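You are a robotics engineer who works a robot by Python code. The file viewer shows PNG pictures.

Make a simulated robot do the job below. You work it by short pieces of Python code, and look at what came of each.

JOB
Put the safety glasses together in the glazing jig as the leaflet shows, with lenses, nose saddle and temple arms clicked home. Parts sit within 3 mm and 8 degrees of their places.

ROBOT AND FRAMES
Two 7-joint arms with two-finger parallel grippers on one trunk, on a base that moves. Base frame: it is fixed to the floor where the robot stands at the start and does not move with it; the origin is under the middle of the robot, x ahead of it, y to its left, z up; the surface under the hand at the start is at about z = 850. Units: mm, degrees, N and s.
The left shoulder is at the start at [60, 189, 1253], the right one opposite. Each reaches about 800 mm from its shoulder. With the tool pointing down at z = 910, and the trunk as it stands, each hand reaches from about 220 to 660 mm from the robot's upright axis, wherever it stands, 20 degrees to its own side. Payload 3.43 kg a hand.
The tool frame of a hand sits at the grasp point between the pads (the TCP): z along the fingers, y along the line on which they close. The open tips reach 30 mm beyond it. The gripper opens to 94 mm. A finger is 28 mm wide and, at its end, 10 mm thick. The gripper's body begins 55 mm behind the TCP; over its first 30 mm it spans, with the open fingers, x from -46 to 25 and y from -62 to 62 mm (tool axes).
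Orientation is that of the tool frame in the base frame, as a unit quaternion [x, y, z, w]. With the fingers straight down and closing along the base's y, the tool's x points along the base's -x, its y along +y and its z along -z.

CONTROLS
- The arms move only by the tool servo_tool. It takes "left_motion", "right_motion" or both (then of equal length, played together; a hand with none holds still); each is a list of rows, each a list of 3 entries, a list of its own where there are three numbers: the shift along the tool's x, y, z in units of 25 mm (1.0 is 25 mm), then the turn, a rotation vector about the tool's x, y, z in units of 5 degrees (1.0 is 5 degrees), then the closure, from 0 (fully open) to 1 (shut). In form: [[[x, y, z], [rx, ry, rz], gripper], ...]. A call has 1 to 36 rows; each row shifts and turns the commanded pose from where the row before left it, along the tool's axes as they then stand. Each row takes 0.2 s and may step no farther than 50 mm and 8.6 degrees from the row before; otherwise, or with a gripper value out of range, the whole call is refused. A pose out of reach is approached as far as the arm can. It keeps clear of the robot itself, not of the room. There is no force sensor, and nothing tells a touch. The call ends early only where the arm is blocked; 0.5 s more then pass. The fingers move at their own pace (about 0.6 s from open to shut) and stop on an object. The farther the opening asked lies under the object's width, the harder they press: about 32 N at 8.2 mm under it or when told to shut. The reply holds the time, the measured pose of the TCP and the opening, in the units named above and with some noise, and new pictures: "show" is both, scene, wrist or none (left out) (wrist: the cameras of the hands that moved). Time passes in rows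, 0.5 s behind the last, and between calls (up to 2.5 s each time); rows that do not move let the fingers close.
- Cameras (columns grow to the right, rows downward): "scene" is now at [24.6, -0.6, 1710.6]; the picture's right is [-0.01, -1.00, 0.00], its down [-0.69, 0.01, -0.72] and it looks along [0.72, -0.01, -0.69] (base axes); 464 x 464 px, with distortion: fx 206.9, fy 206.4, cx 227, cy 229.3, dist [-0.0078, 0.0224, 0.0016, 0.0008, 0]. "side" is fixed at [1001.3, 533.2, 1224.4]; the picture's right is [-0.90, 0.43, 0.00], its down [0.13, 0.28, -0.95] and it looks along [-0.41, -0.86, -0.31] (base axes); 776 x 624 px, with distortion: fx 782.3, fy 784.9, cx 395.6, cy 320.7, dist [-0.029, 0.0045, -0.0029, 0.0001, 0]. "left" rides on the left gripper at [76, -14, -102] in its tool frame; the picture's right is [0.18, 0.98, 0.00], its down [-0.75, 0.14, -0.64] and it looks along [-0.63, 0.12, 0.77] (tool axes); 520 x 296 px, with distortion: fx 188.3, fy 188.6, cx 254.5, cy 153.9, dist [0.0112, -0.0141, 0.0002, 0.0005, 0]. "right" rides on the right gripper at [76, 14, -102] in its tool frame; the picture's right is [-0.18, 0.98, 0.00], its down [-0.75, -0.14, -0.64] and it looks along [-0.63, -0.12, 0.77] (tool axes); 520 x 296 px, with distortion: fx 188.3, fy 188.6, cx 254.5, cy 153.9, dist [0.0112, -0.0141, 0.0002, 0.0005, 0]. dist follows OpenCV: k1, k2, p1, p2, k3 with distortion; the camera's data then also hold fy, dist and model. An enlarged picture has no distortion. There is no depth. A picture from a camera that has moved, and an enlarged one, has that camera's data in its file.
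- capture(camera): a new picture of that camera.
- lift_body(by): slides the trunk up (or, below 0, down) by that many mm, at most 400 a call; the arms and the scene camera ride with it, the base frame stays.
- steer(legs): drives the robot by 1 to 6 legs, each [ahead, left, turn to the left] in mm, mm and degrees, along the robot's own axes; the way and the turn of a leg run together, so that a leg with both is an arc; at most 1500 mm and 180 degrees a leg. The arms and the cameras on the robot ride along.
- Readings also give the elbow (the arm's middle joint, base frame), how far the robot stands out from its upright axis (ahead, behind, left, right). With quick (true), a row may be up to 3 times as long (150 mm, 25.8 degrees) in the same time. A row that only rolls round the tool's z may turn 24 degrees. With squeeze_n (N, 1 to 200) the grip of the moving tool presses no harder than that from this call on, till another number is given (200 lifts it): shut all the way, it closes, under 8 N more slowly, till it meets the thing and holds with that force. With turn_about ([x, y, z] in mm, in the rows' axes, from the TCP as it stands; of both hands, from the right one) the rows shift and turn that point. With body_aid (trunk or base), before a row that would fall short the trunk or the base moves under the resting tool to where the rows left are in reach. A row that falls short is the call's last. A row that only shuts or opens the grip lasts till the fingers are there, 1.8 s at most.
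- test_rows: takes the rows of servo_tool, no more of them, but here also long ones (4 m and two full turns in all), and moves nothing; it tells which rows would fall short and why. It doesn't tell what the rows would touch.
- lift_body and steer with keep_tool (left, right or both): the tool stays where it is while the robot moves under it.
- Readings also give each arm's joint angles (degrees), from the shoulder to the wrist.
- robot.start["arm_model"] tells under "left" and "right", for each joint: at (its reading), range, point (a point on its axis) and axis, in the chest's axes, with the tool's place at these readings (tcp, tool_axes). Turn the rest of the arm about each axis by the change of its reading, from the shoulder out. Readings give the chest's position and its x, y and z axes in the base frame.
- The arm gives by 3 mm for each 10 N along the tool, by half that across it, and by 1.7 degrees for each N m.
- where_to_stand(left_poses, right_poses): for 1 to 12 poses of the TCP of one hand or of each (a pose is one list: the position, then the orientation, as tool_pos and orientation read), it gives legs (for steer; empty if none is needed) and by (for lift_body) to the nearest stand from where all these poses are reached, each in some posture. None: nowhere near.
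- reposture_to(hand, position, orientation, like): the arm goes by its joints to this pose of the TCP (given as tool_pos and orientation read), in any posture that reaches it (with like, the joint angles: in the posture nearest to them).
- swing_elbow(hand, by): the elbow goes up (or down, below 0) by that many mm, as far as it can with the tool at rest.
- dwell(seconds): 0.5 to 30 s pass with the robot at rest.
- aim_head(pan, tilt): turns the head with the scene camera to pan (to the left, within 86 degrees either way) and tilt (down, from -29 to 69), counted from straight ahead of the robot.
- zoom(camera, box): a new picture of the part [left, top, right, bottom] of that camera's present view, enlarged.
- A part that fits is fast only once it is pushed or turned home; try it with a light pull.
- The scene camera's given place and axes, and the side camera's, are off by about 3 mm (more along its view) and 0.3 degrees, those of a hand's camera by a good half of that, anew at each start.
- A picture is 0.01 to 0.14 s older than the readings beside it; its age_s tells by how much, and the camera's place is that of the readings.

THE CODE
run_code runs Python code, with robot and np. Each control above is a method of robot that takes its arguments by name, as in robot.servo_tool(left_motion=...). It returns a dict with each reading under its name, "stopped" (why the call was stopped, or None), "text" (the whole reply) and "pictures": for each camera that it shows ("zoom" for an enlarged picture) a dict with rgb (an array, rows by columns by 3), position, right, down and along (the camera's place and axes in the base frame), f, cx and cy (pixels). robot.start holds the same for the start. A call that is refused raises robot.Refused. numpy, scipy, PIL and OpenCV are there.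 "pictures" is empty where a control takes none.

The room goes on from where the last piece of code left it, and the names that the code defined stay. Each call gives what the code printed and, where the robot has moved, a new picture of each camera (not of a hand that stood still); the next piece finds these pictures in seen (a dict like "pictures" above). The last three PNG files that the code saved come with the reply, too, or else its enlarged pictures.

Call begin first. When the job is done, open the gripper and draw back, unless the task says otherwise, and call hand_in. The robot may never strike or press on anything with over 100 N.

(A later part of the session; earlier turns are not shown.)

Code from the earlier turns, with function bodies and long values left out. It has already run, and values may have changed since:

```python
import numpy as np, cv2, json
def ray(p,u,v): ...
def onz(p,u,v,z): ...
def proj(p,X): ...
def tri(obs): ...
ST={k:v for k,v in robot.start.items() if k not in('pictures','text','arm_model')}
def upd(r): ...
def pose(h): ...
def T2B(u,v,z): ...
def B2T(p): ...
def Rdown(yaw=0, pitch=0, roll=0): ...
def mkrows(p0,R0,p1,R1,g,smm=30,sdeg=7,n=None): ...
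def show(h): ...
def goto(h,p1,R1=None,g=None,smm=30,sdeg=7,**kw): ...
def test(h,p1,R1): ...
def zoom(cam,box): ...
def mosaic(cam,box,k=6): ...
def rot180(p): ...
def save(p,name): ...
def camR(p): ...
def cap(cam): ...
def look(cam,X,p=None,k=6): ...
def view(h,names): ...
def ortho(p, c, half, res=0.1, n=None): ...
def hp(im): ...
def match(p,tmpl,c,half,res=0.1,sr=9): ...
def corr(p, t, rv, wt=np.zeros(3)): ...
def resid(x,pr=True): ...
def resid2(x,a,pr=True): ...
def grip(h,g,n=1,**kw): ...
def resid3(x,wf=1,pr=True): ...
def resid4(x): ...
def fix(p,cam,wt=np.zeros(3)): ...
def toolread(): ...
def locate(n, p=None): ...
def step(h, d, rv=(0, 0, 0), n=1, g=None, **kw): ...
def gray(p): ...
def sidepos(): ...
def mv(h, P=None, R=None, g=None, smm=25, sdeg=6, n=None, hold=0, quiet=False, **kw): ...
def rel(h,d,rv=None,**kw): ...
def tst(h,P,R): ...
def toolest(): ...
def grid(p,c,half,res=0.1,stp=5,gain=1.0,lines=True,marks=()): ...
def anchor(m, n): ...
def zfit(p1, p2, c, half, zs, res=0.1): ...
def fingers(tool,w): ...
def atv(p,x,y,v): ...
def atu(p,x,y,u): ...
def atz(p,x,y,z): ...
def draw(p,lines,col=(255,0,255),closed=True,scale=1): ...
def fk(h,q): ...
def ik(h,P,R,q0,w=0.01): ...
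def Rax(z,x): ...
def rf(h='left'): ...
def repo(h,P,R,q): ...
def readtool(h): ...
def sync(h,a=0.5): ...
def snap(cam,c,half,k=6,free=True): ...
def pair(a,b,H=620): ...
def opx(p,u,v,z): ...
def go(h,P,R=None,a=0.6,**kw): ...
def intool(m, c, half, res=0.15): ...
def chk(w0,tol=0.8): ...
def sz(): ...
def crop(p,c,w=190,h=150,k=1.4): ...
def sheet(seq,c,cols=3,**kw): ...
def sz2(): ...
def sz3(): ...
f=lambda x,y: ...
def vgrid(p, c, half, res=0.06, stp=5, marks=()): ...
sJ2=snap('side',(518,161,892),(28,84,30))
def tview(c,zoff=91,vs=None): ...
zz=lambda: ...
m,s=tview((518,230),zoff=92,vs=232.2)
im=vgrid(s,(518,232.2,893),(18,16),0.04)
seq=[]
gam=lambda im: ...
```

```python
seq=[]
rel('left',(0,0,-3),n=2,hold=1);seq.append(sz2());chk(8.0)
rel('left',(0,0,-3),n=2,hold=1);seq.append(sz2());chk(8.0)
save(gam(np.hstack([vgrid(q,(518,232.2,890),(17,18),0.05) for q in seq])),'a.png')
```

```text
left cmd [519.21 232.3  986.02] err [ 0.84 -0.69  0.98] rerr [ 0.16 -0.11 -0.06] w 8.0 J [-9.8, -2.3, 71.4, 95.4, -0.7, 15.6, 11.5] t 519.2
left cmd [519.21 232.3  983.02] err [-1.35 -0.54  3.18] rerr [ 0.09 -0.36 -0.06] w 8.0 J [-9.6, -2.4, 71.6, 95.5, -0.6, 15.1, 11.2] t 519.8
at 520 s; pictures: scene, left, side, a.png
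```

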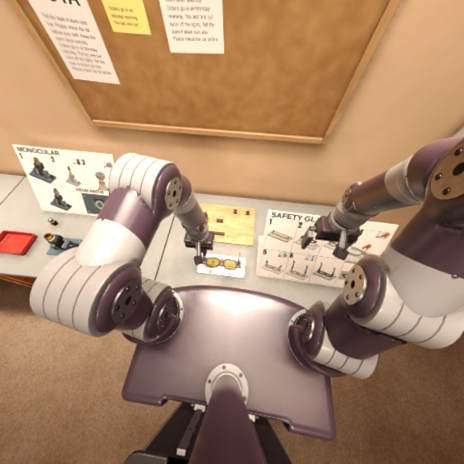

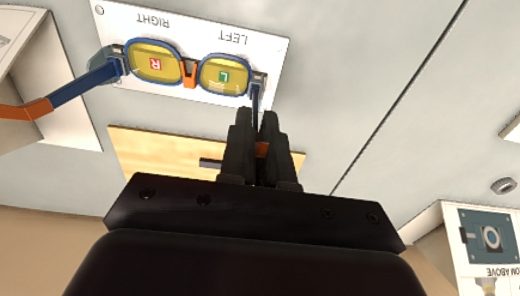

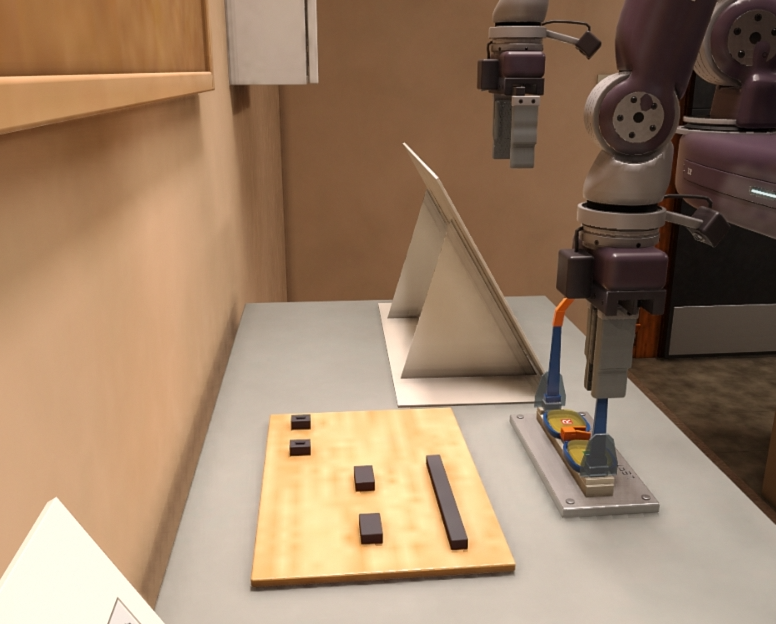

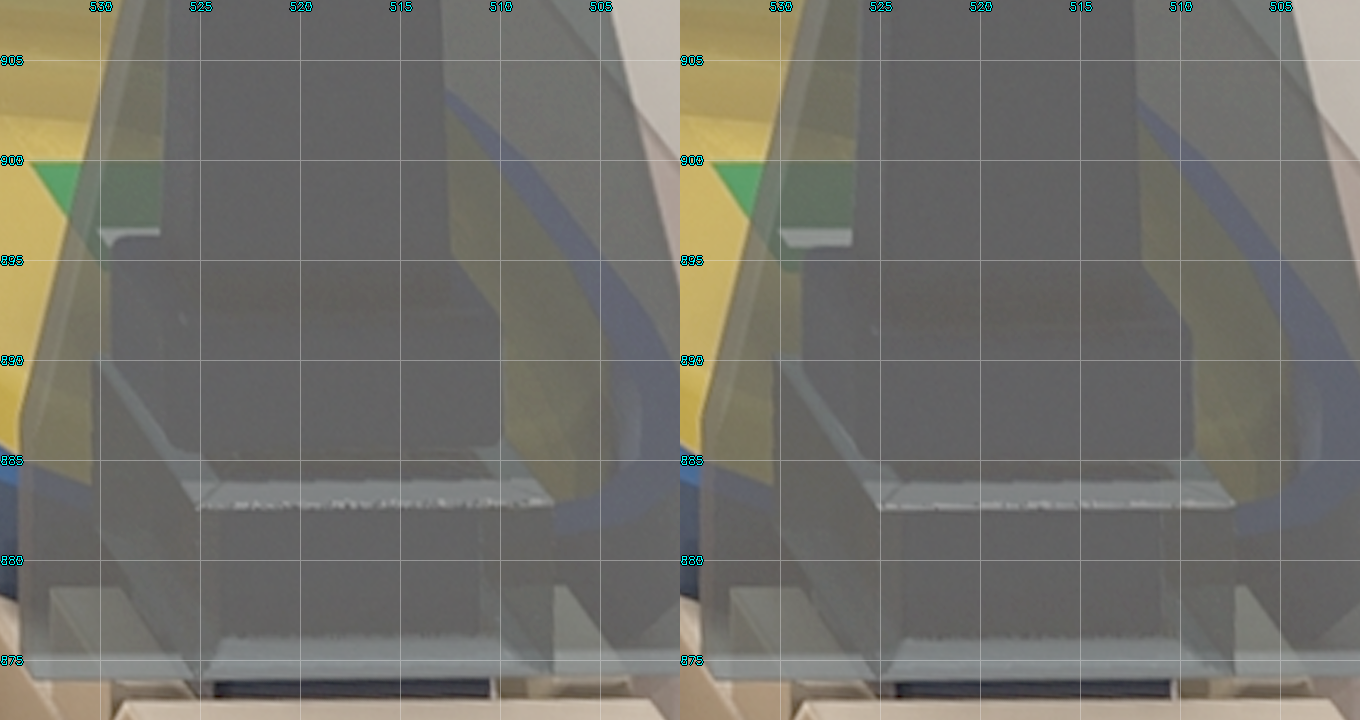

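```python
seq=[]
rel('left',(0,0,-2.5),n=2,hold=1);chk(8.0)
rel('left',(0,0,-2.5),n=2,hold=1);seq.append(sz2());chk(8.0)
rel('left',(0,0,8),n=3,hold=1);chk(8.0)
s0=snap('side',(518,161,892),(28,84,30))
rel('left',(0,0,3.5),n=2,hold=1);seq.append(sz2());chk(8.0)
s1=snap('side',(518,161,892),(28,84,30))
save(gam(np.hstack([vgrid(q,(518,232.2,886),(17,18),0.05) for q in seq])),'a.png')
save(pair(s0,s1,760),'b.png')
```

```text
left cmd [519.21 232.3  980.52] err [-1.23 -0.28  5.58] rerr [ 0.09 -0.36 -0.06] w 8.0 J [-9.4, -2.2, 71.5, 95.3, -0.4, 15.2, 10.8] t 520.5
left cmd [519.21 232.3  978.02] err [-1.54 -0.61  7.98] rerr [ 0.07 -0.25 -0.06] w 8.0 J [-9.5, -2.1, 71.5, 95.3, -0.4, 15.3, 10.9] t 521.4
left cmd [519.21 232.3  986.02] err [-0.45 -0.95  0.28] rerr [ 0.18 -0.23 -0.06] w 8.0 J [-9.7, -2.3, 71.3, 95.6, -0.7, 15.5, 11.5] t 522.4
left cmd [519.21 232.3  989.52] err [-1.46  0.06  0.38] rerr [ 0.09 -0.36  0.08] w 8.0 J [-9.6, -3.1, 71.1, 96.3, -0.9, 15.5, 11.5] t 523.0
at 523 s; pictures: scene, left, side, a.png, b.png
```

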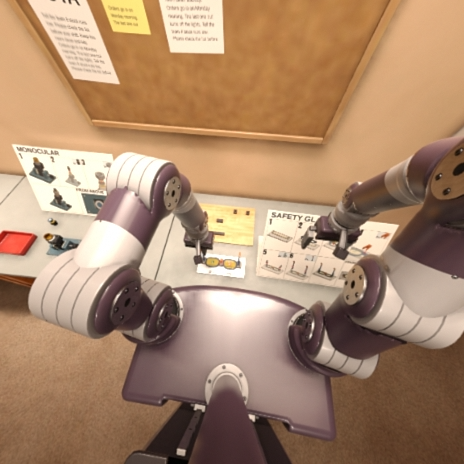

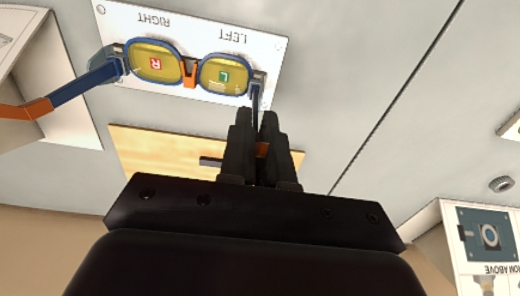

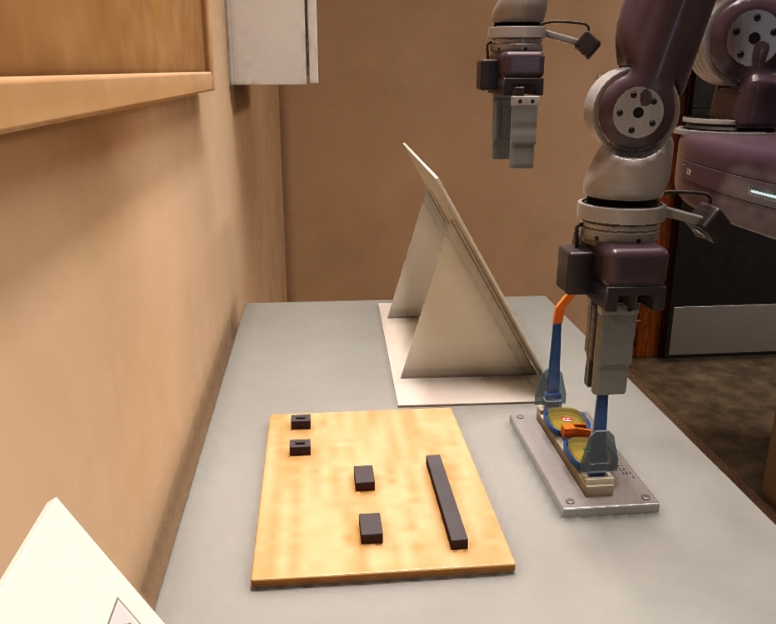

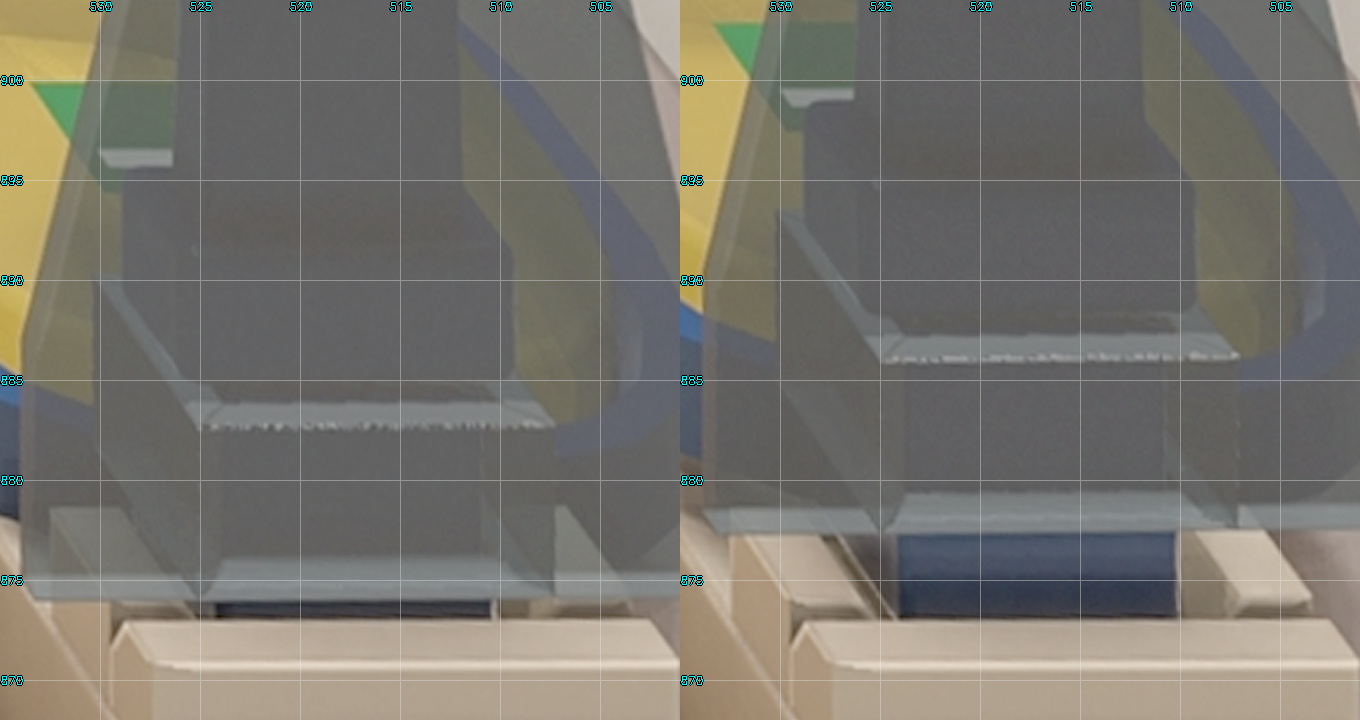

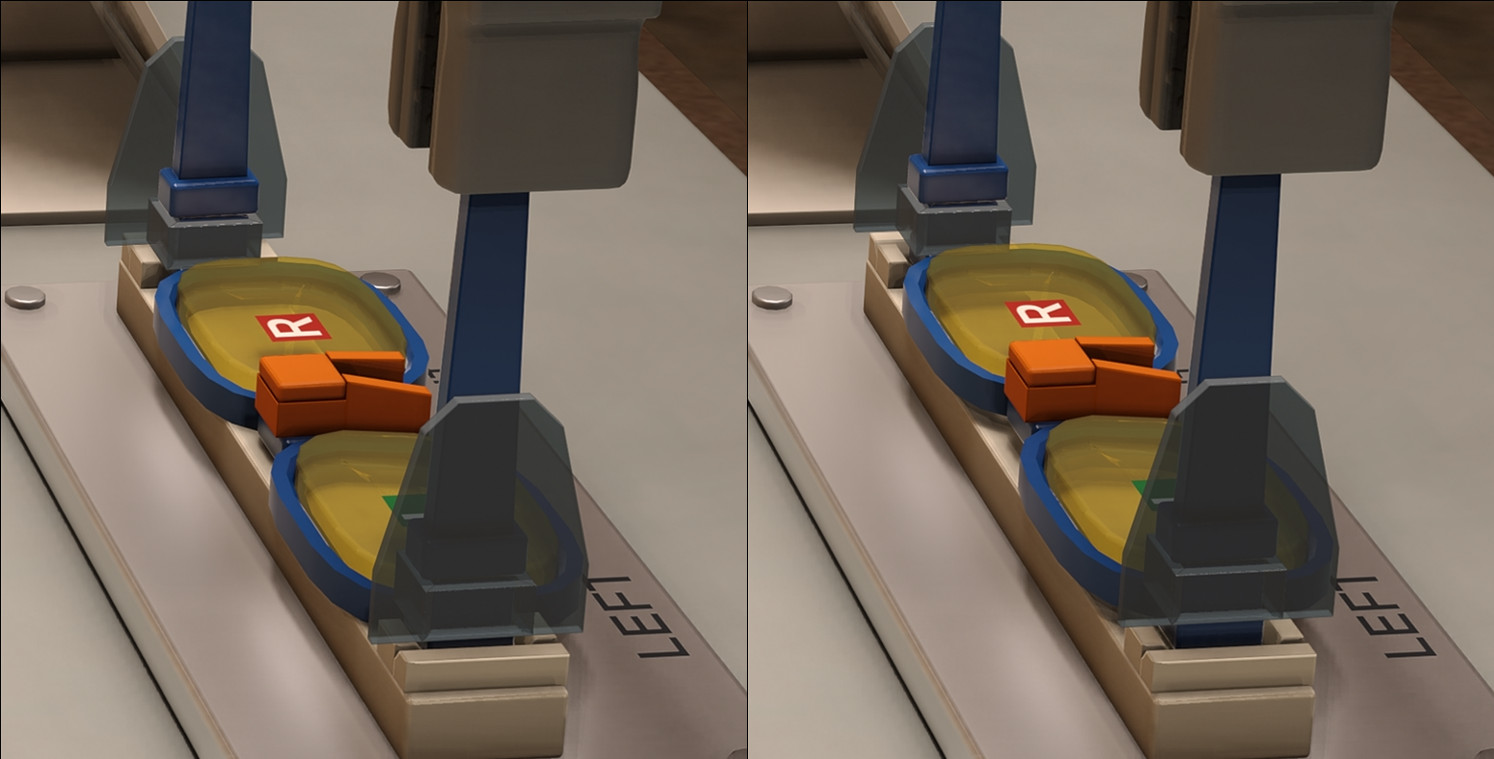

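```python
rel('left',(0.3,0,-4.5),n=3,hold=1)
s1=snap('side',(518,161,892),(28,84,30))
rel('left',(0,0,1.0),n=1)
grip('left',1-26/94,3,squeeze_n=200);print(ST['left_width'])
s2=snap('side',(518,161,892),(28,84,30))
save(pair(sJ2,s2,760),'b.png')
m=snap('left',(515,230,950),(25,22,65));save(m,'a.png')
```

```text
left cmd [519.51 232.3  985.02] err [ 0.01 -0.99  1.28] rerr [ 0.16 -0.11 -0.06] w 8.0 J [-9.5, -2.3, 71.3, 95.6, -0.4, 15.3, 10.9] t 523.9
left cmd [519.51 232.3  986.02] err [-0.15 -0.84  0.38] rerr [ 0.18 -0.23 -0.06] w 8.0 J [-9.5, -2.4, 71.3, 95.7, -0.5, 15.2, 11.0] t 524.4
25.9
at 525 s; pictures: scene, left, side, b.png, a.png
```

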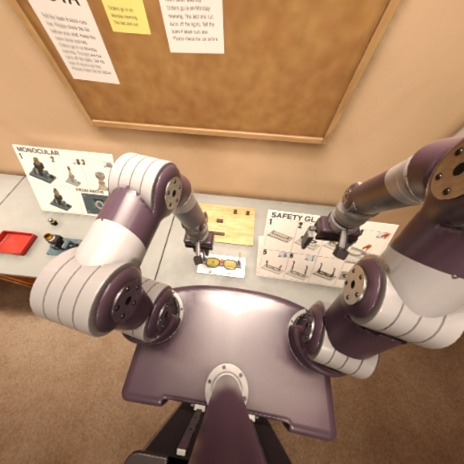

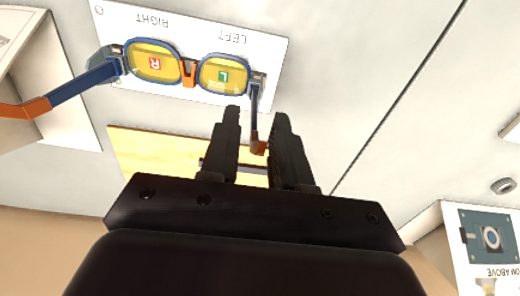

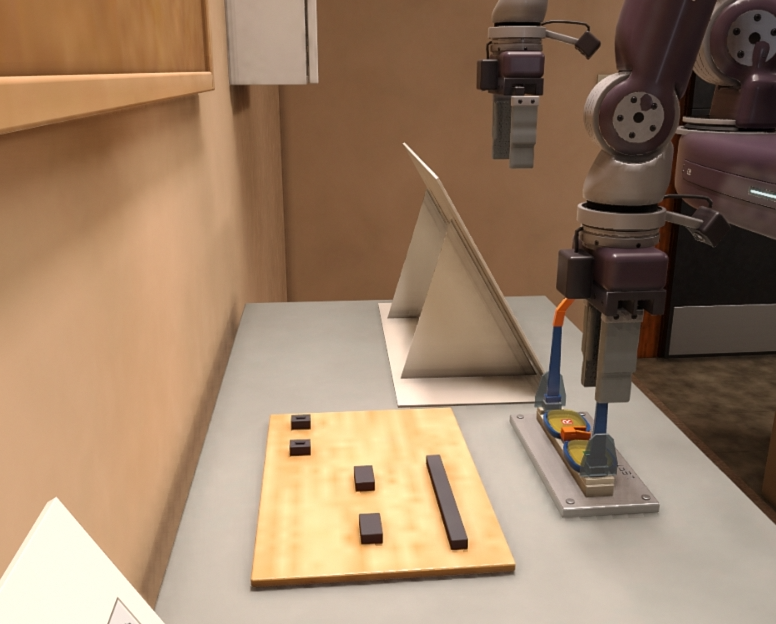

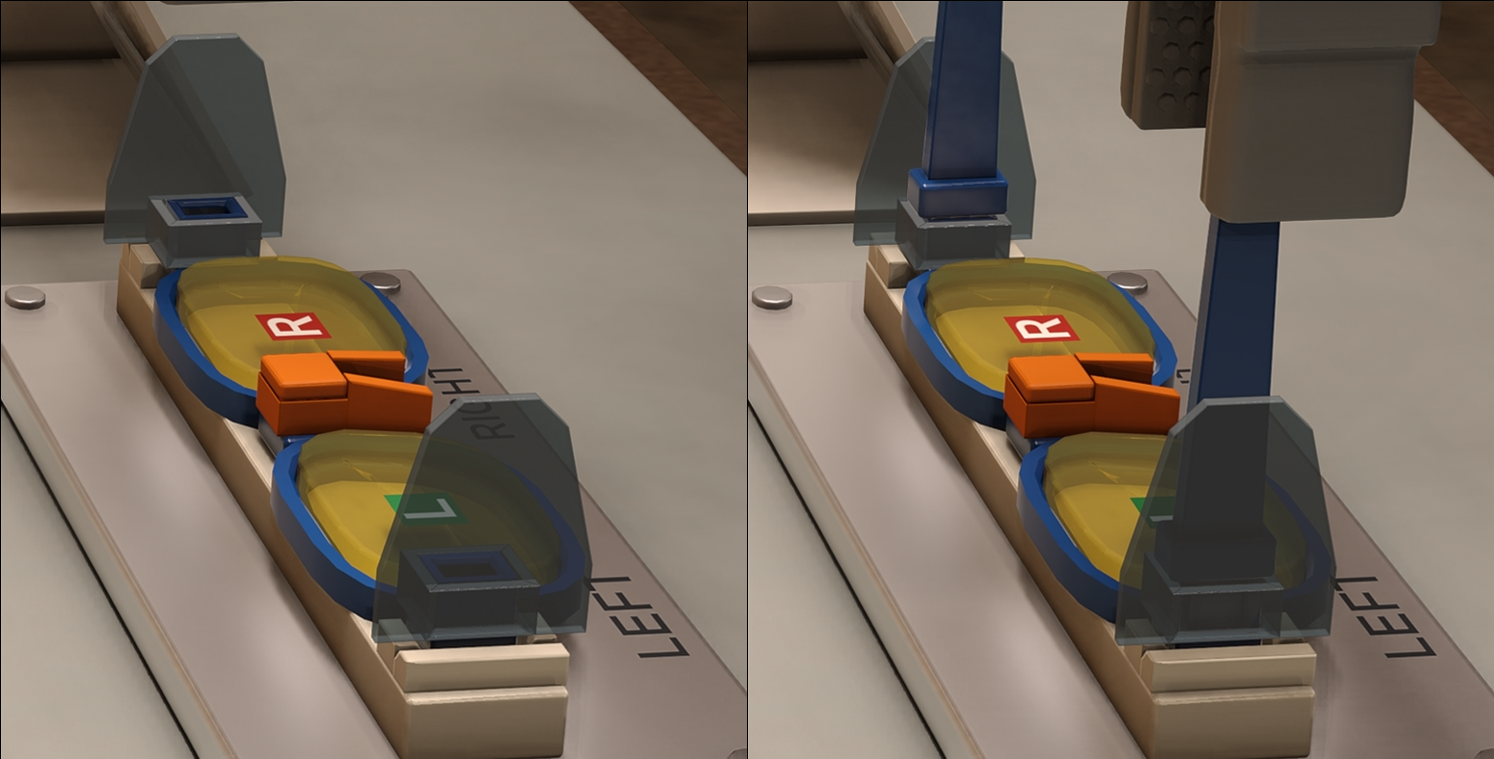

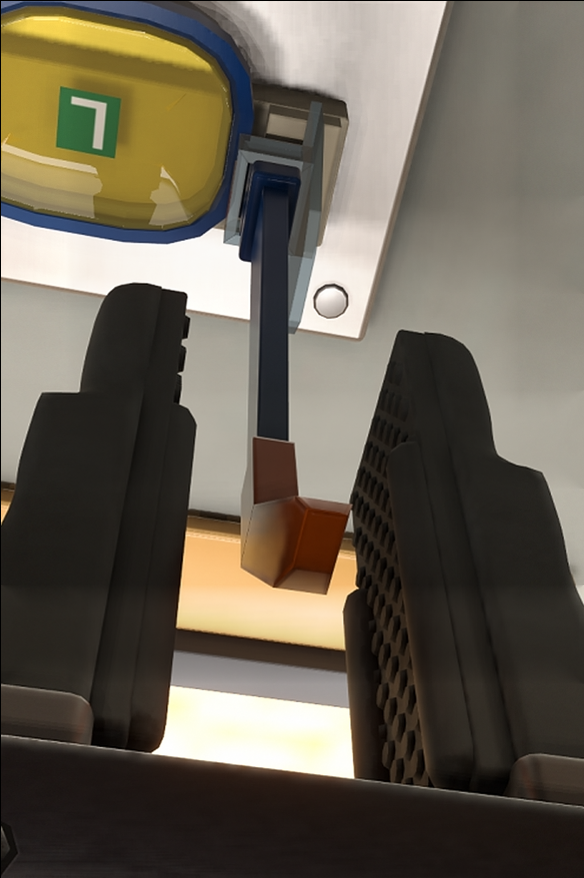

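```python
rel('left',(2,0,85),n=6,hold=1)
mv('left',(590,174,1075),Rdown(0.8,0),g=0.0)
go('left',(590,174,1075),Rdown(0.8,0),hold=1)
m=snap('left',(515,161,880),(42,102,12))
save(grid(m,(515,161,879),(42,102),0.14,stp=10),'a.png')
s=snap('side',(510,161,945),(35,84,78));save(s,'b.png');print(s['rgb'].shape)
z=look('scene',T2B(510,161,900));save(z,'c.png')
```

```text
left cmd [ 521.51  232.3  1071.02] err [-1.87 -1.59  0.18] rerr [ 0.18 -0.23 -0.06] w 25.9 J [-9.8, -5.5, 49.4, 112.4, -0.3, 23.5, 11.1] t 527.8
left cmd [ 590.  174. 1075.] err [-0.6  -2.46 -1.2 ] rerr [ 0.13 -0.09  0.05] w 93.9 J [-17.4, 7.8, 43.9, 96.3, -0.3, 31.8, 18.8] t 529.1
left to [ 590.  174. 1075.] err [-0.79 -1.73 -1.3 ] rerr [-0.05 -0.26  0.09] w 93.9 J [-17.4, 7.8, 43.9, 96.3, -0.2, 31.7, 18.7] t 529.5
(1307, 837, 3)
at 530 s; pictures: scene, left, side, a.png, b.png, c.png
```

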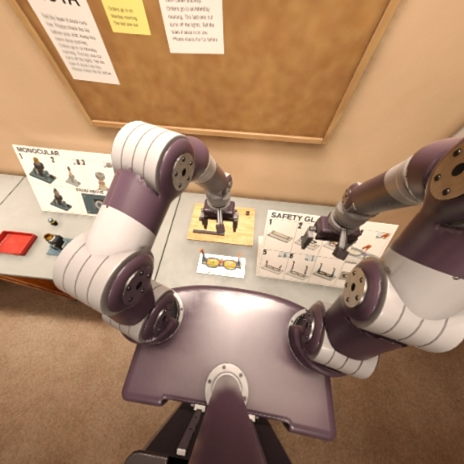

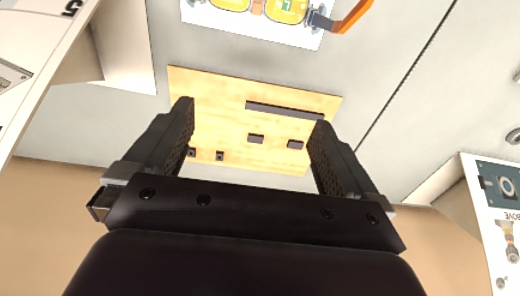

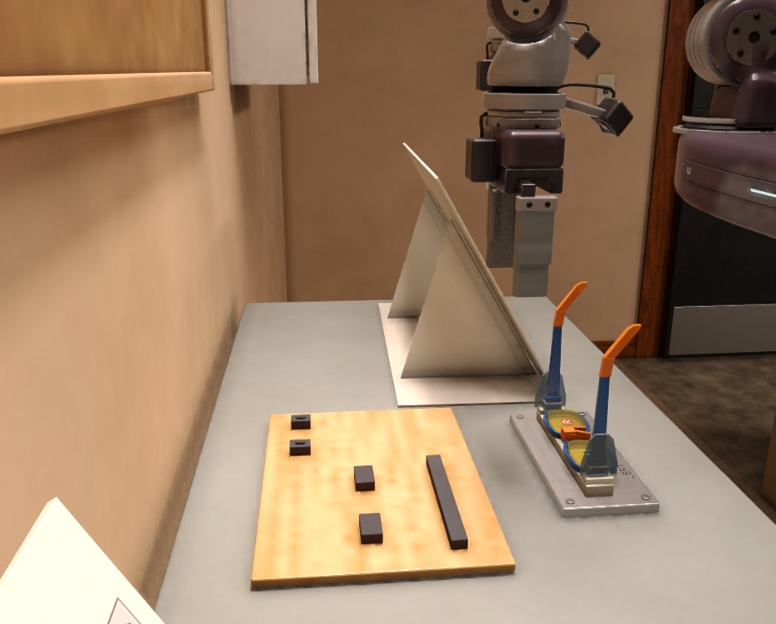

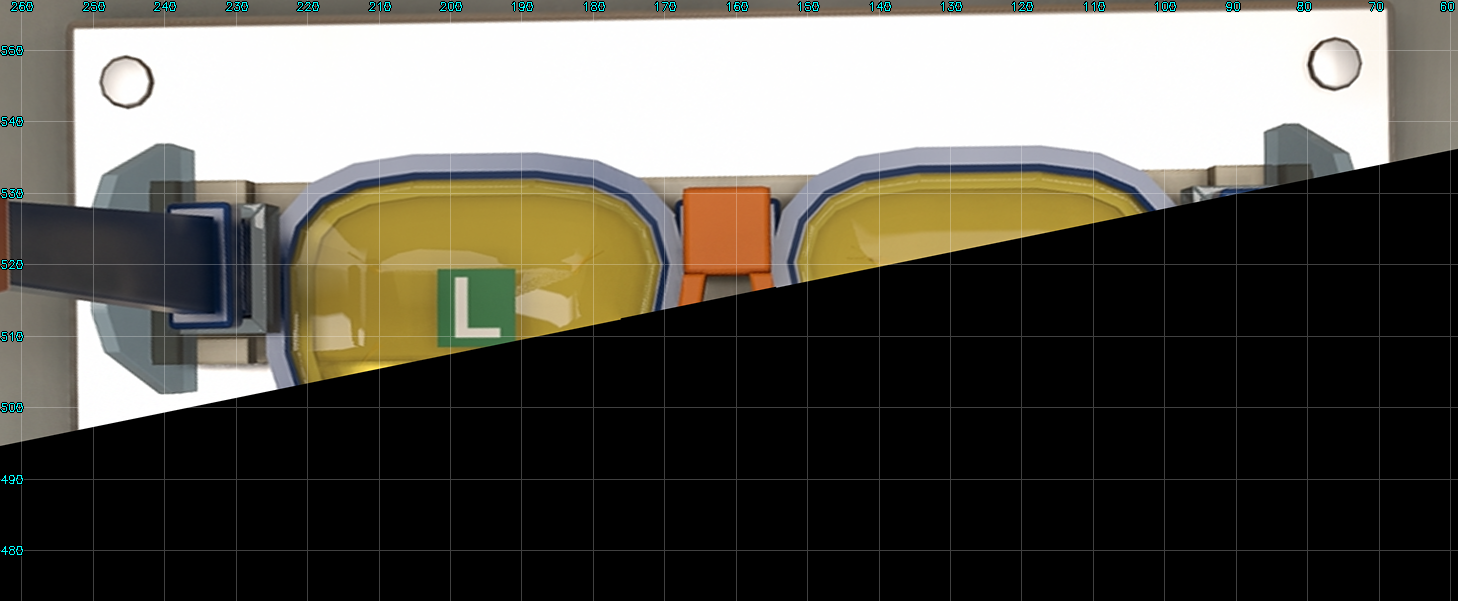

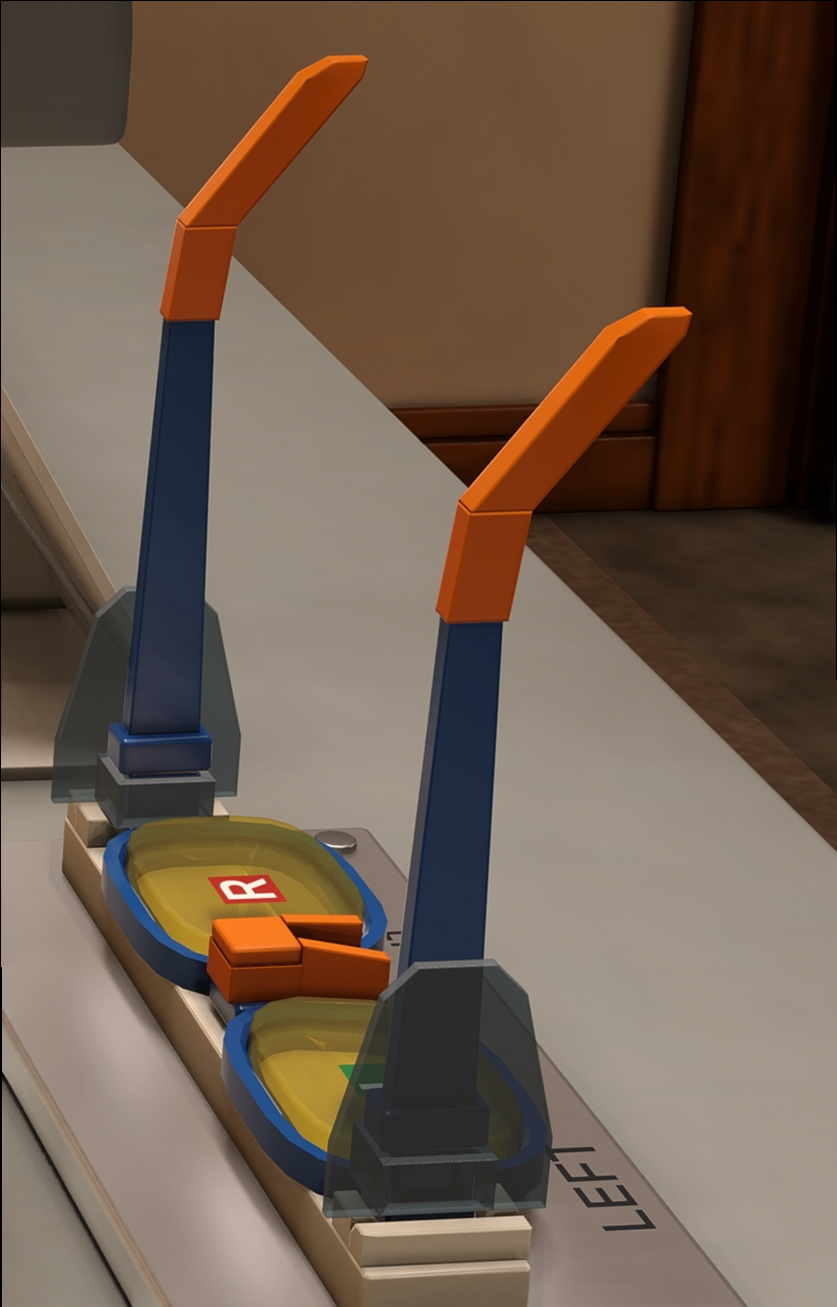

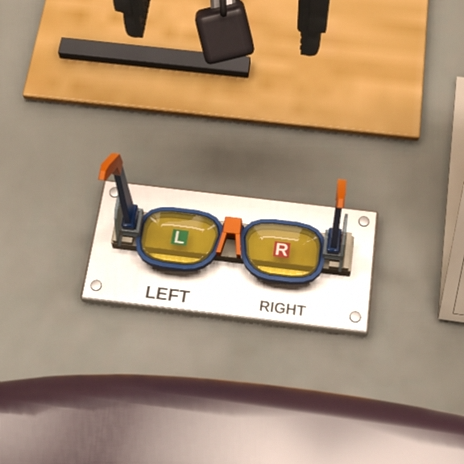

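```python
go('left',(548,174,1085),Rdown(0.8,0),hold=1)
m=snap('left',(515,161,880),(42,102,12))
save(grid(m,(515,161,879),(42,102),0.14,stp=10),'a.png')
tst('left',(620,300,1140),Rdown(0.8,0))
mv('left',(620,300,1140),Rdown(0.8,0),hold=1)
upd(robot.dwell(seconds=3))
s=snap('side',(510,161,945),(35,84,78))
save(np.hstack([vgrid(s,(510,92.5,945),(32,80),0.17),vgrid(s,(510,233.5,945),(32,80),0.17)]),'b.png')
s2=snap('side',(518,161,892),(28,84,30));save(pair(sJ2,s2,760),'c.png')
```

```text
left to [ 548.  174. 1085.] err [0.4  2.21 0.16] rerr [ 0.03 -0.18  0.04] w 93.9 J [-19.1, -0.5, 45.4, 105.1, -0.3, 29.7, 20.4] t 530.6
every row is in reach
left cmd [ 620.  300. 1140.] err [ 2.35 -0.8   2.6 ] rerr [ 0.25 -0.07 -0.2 ] w 93.9 J [4.0, 4.9, 36.0, 94.3, -0.3, 44.7, -2.7] t 533.2
at 536 s; pictures: scene, left, side, a.png, b.png, c.png
```

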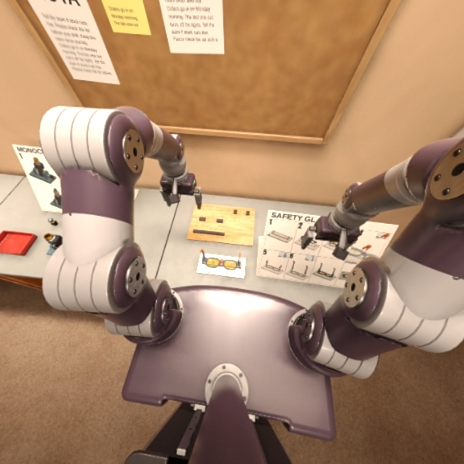

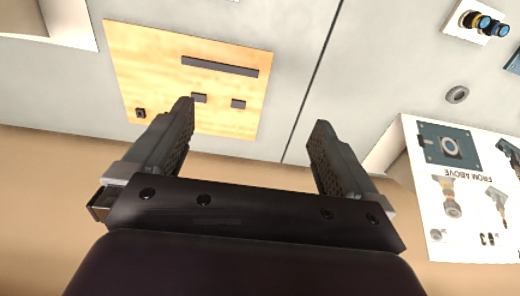

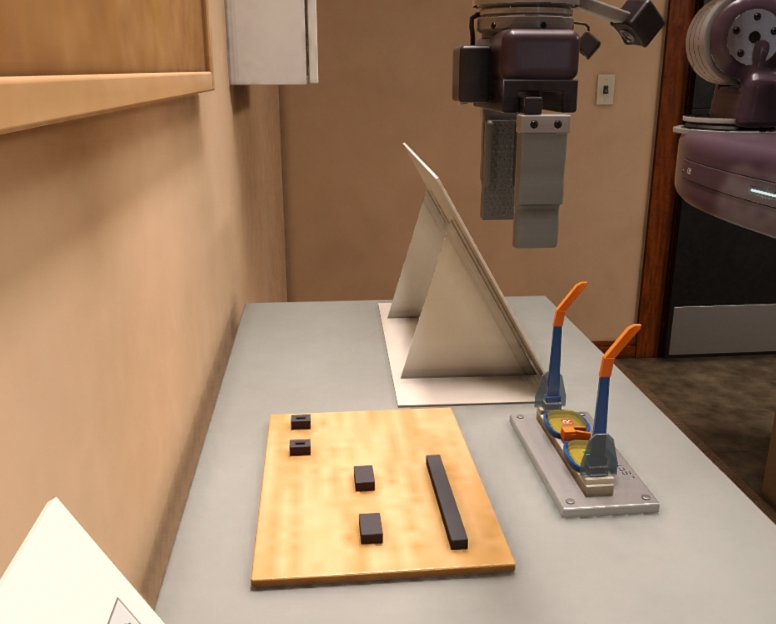

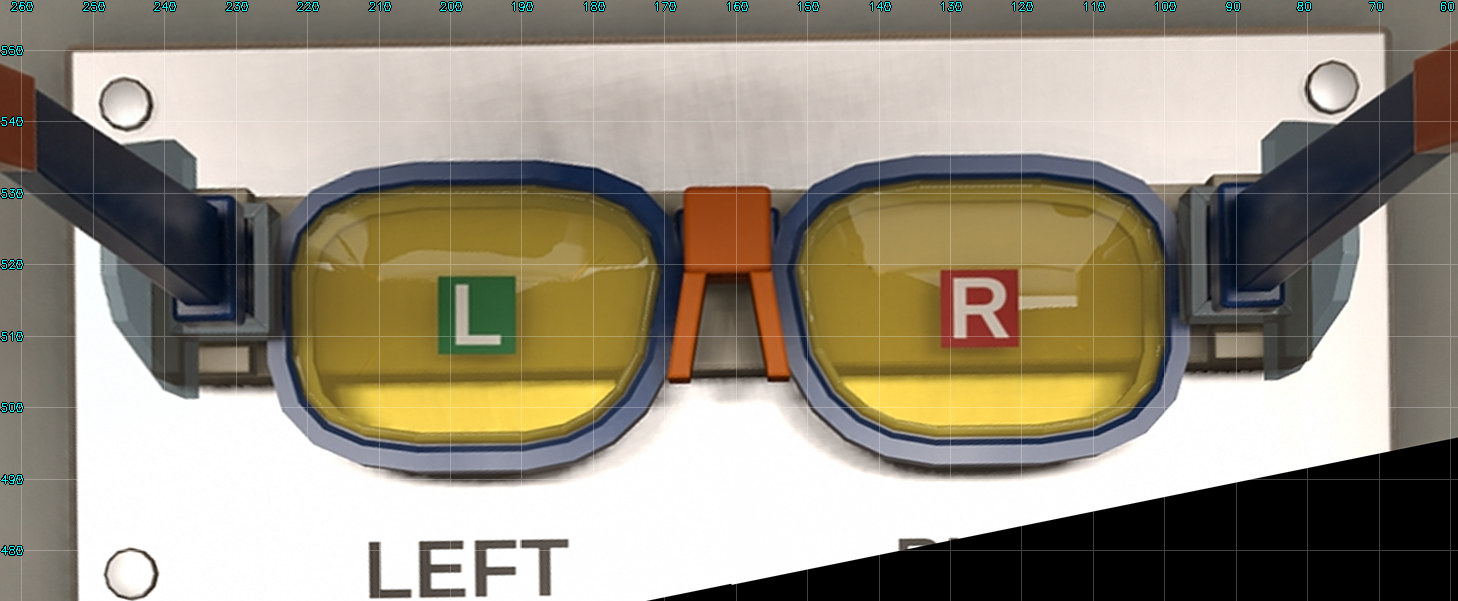

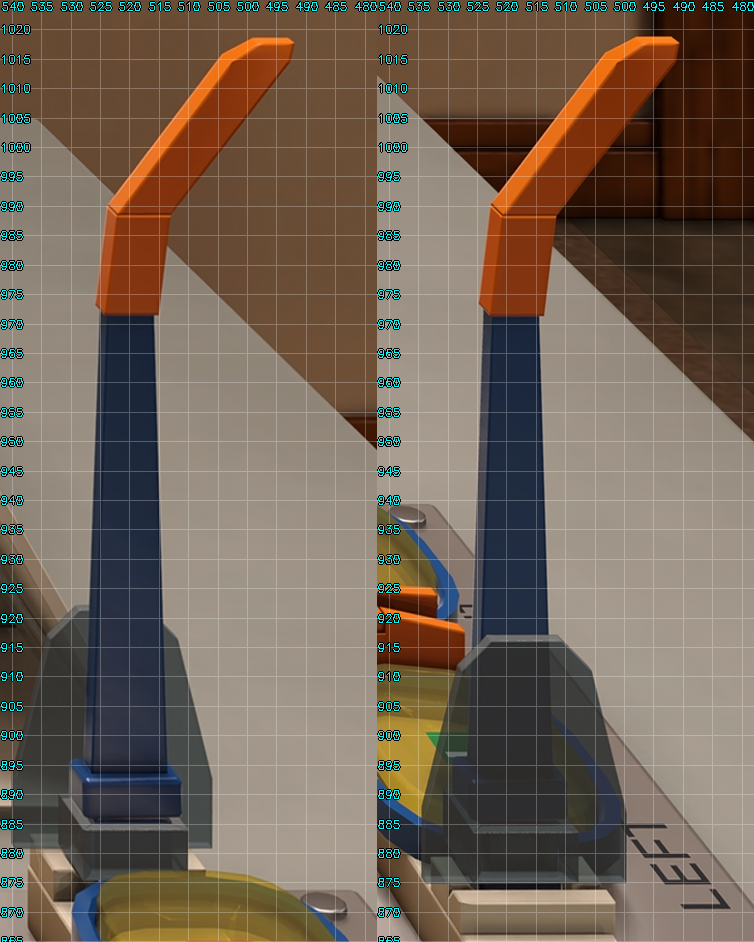

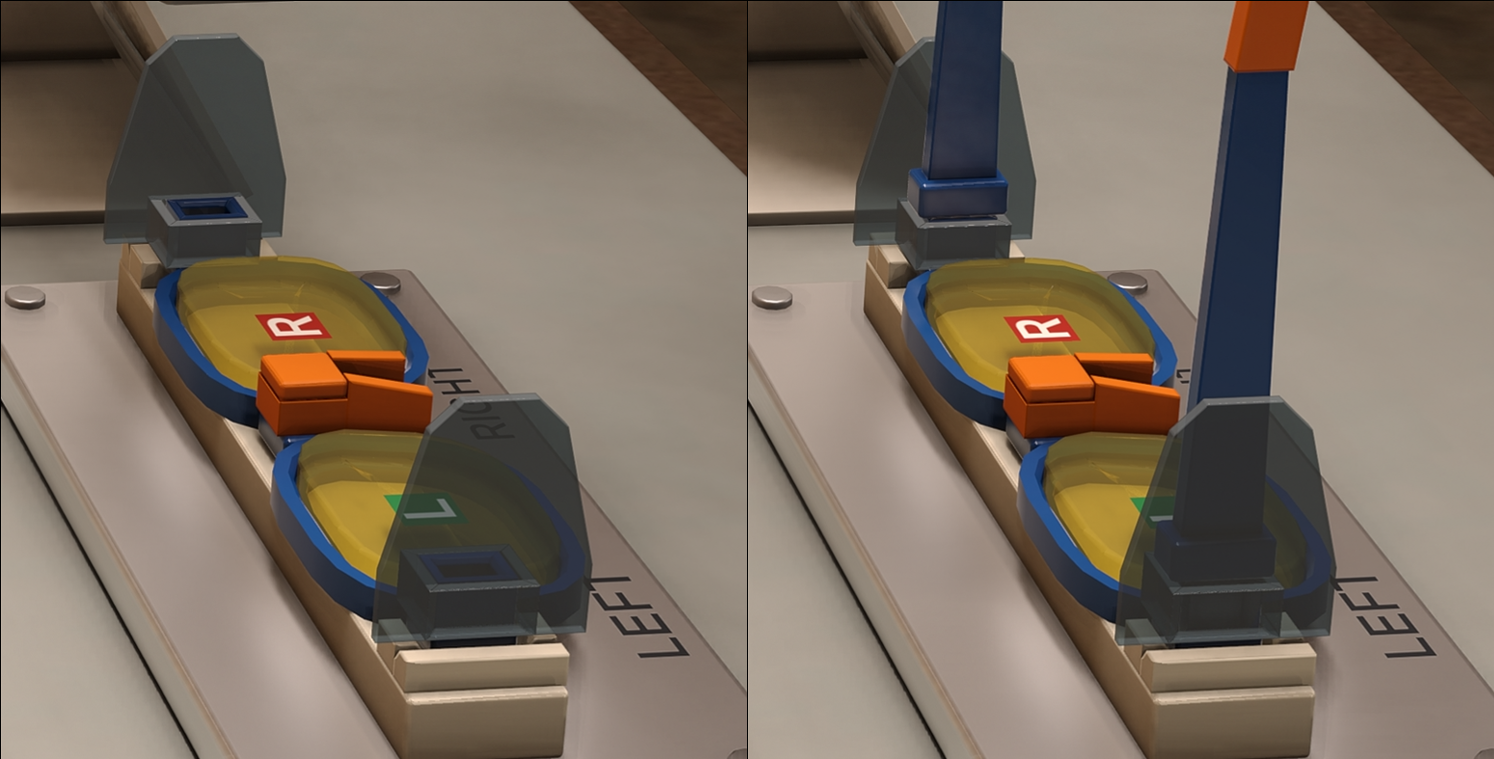

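Request:
hand_in()

```text
Handed in.
```

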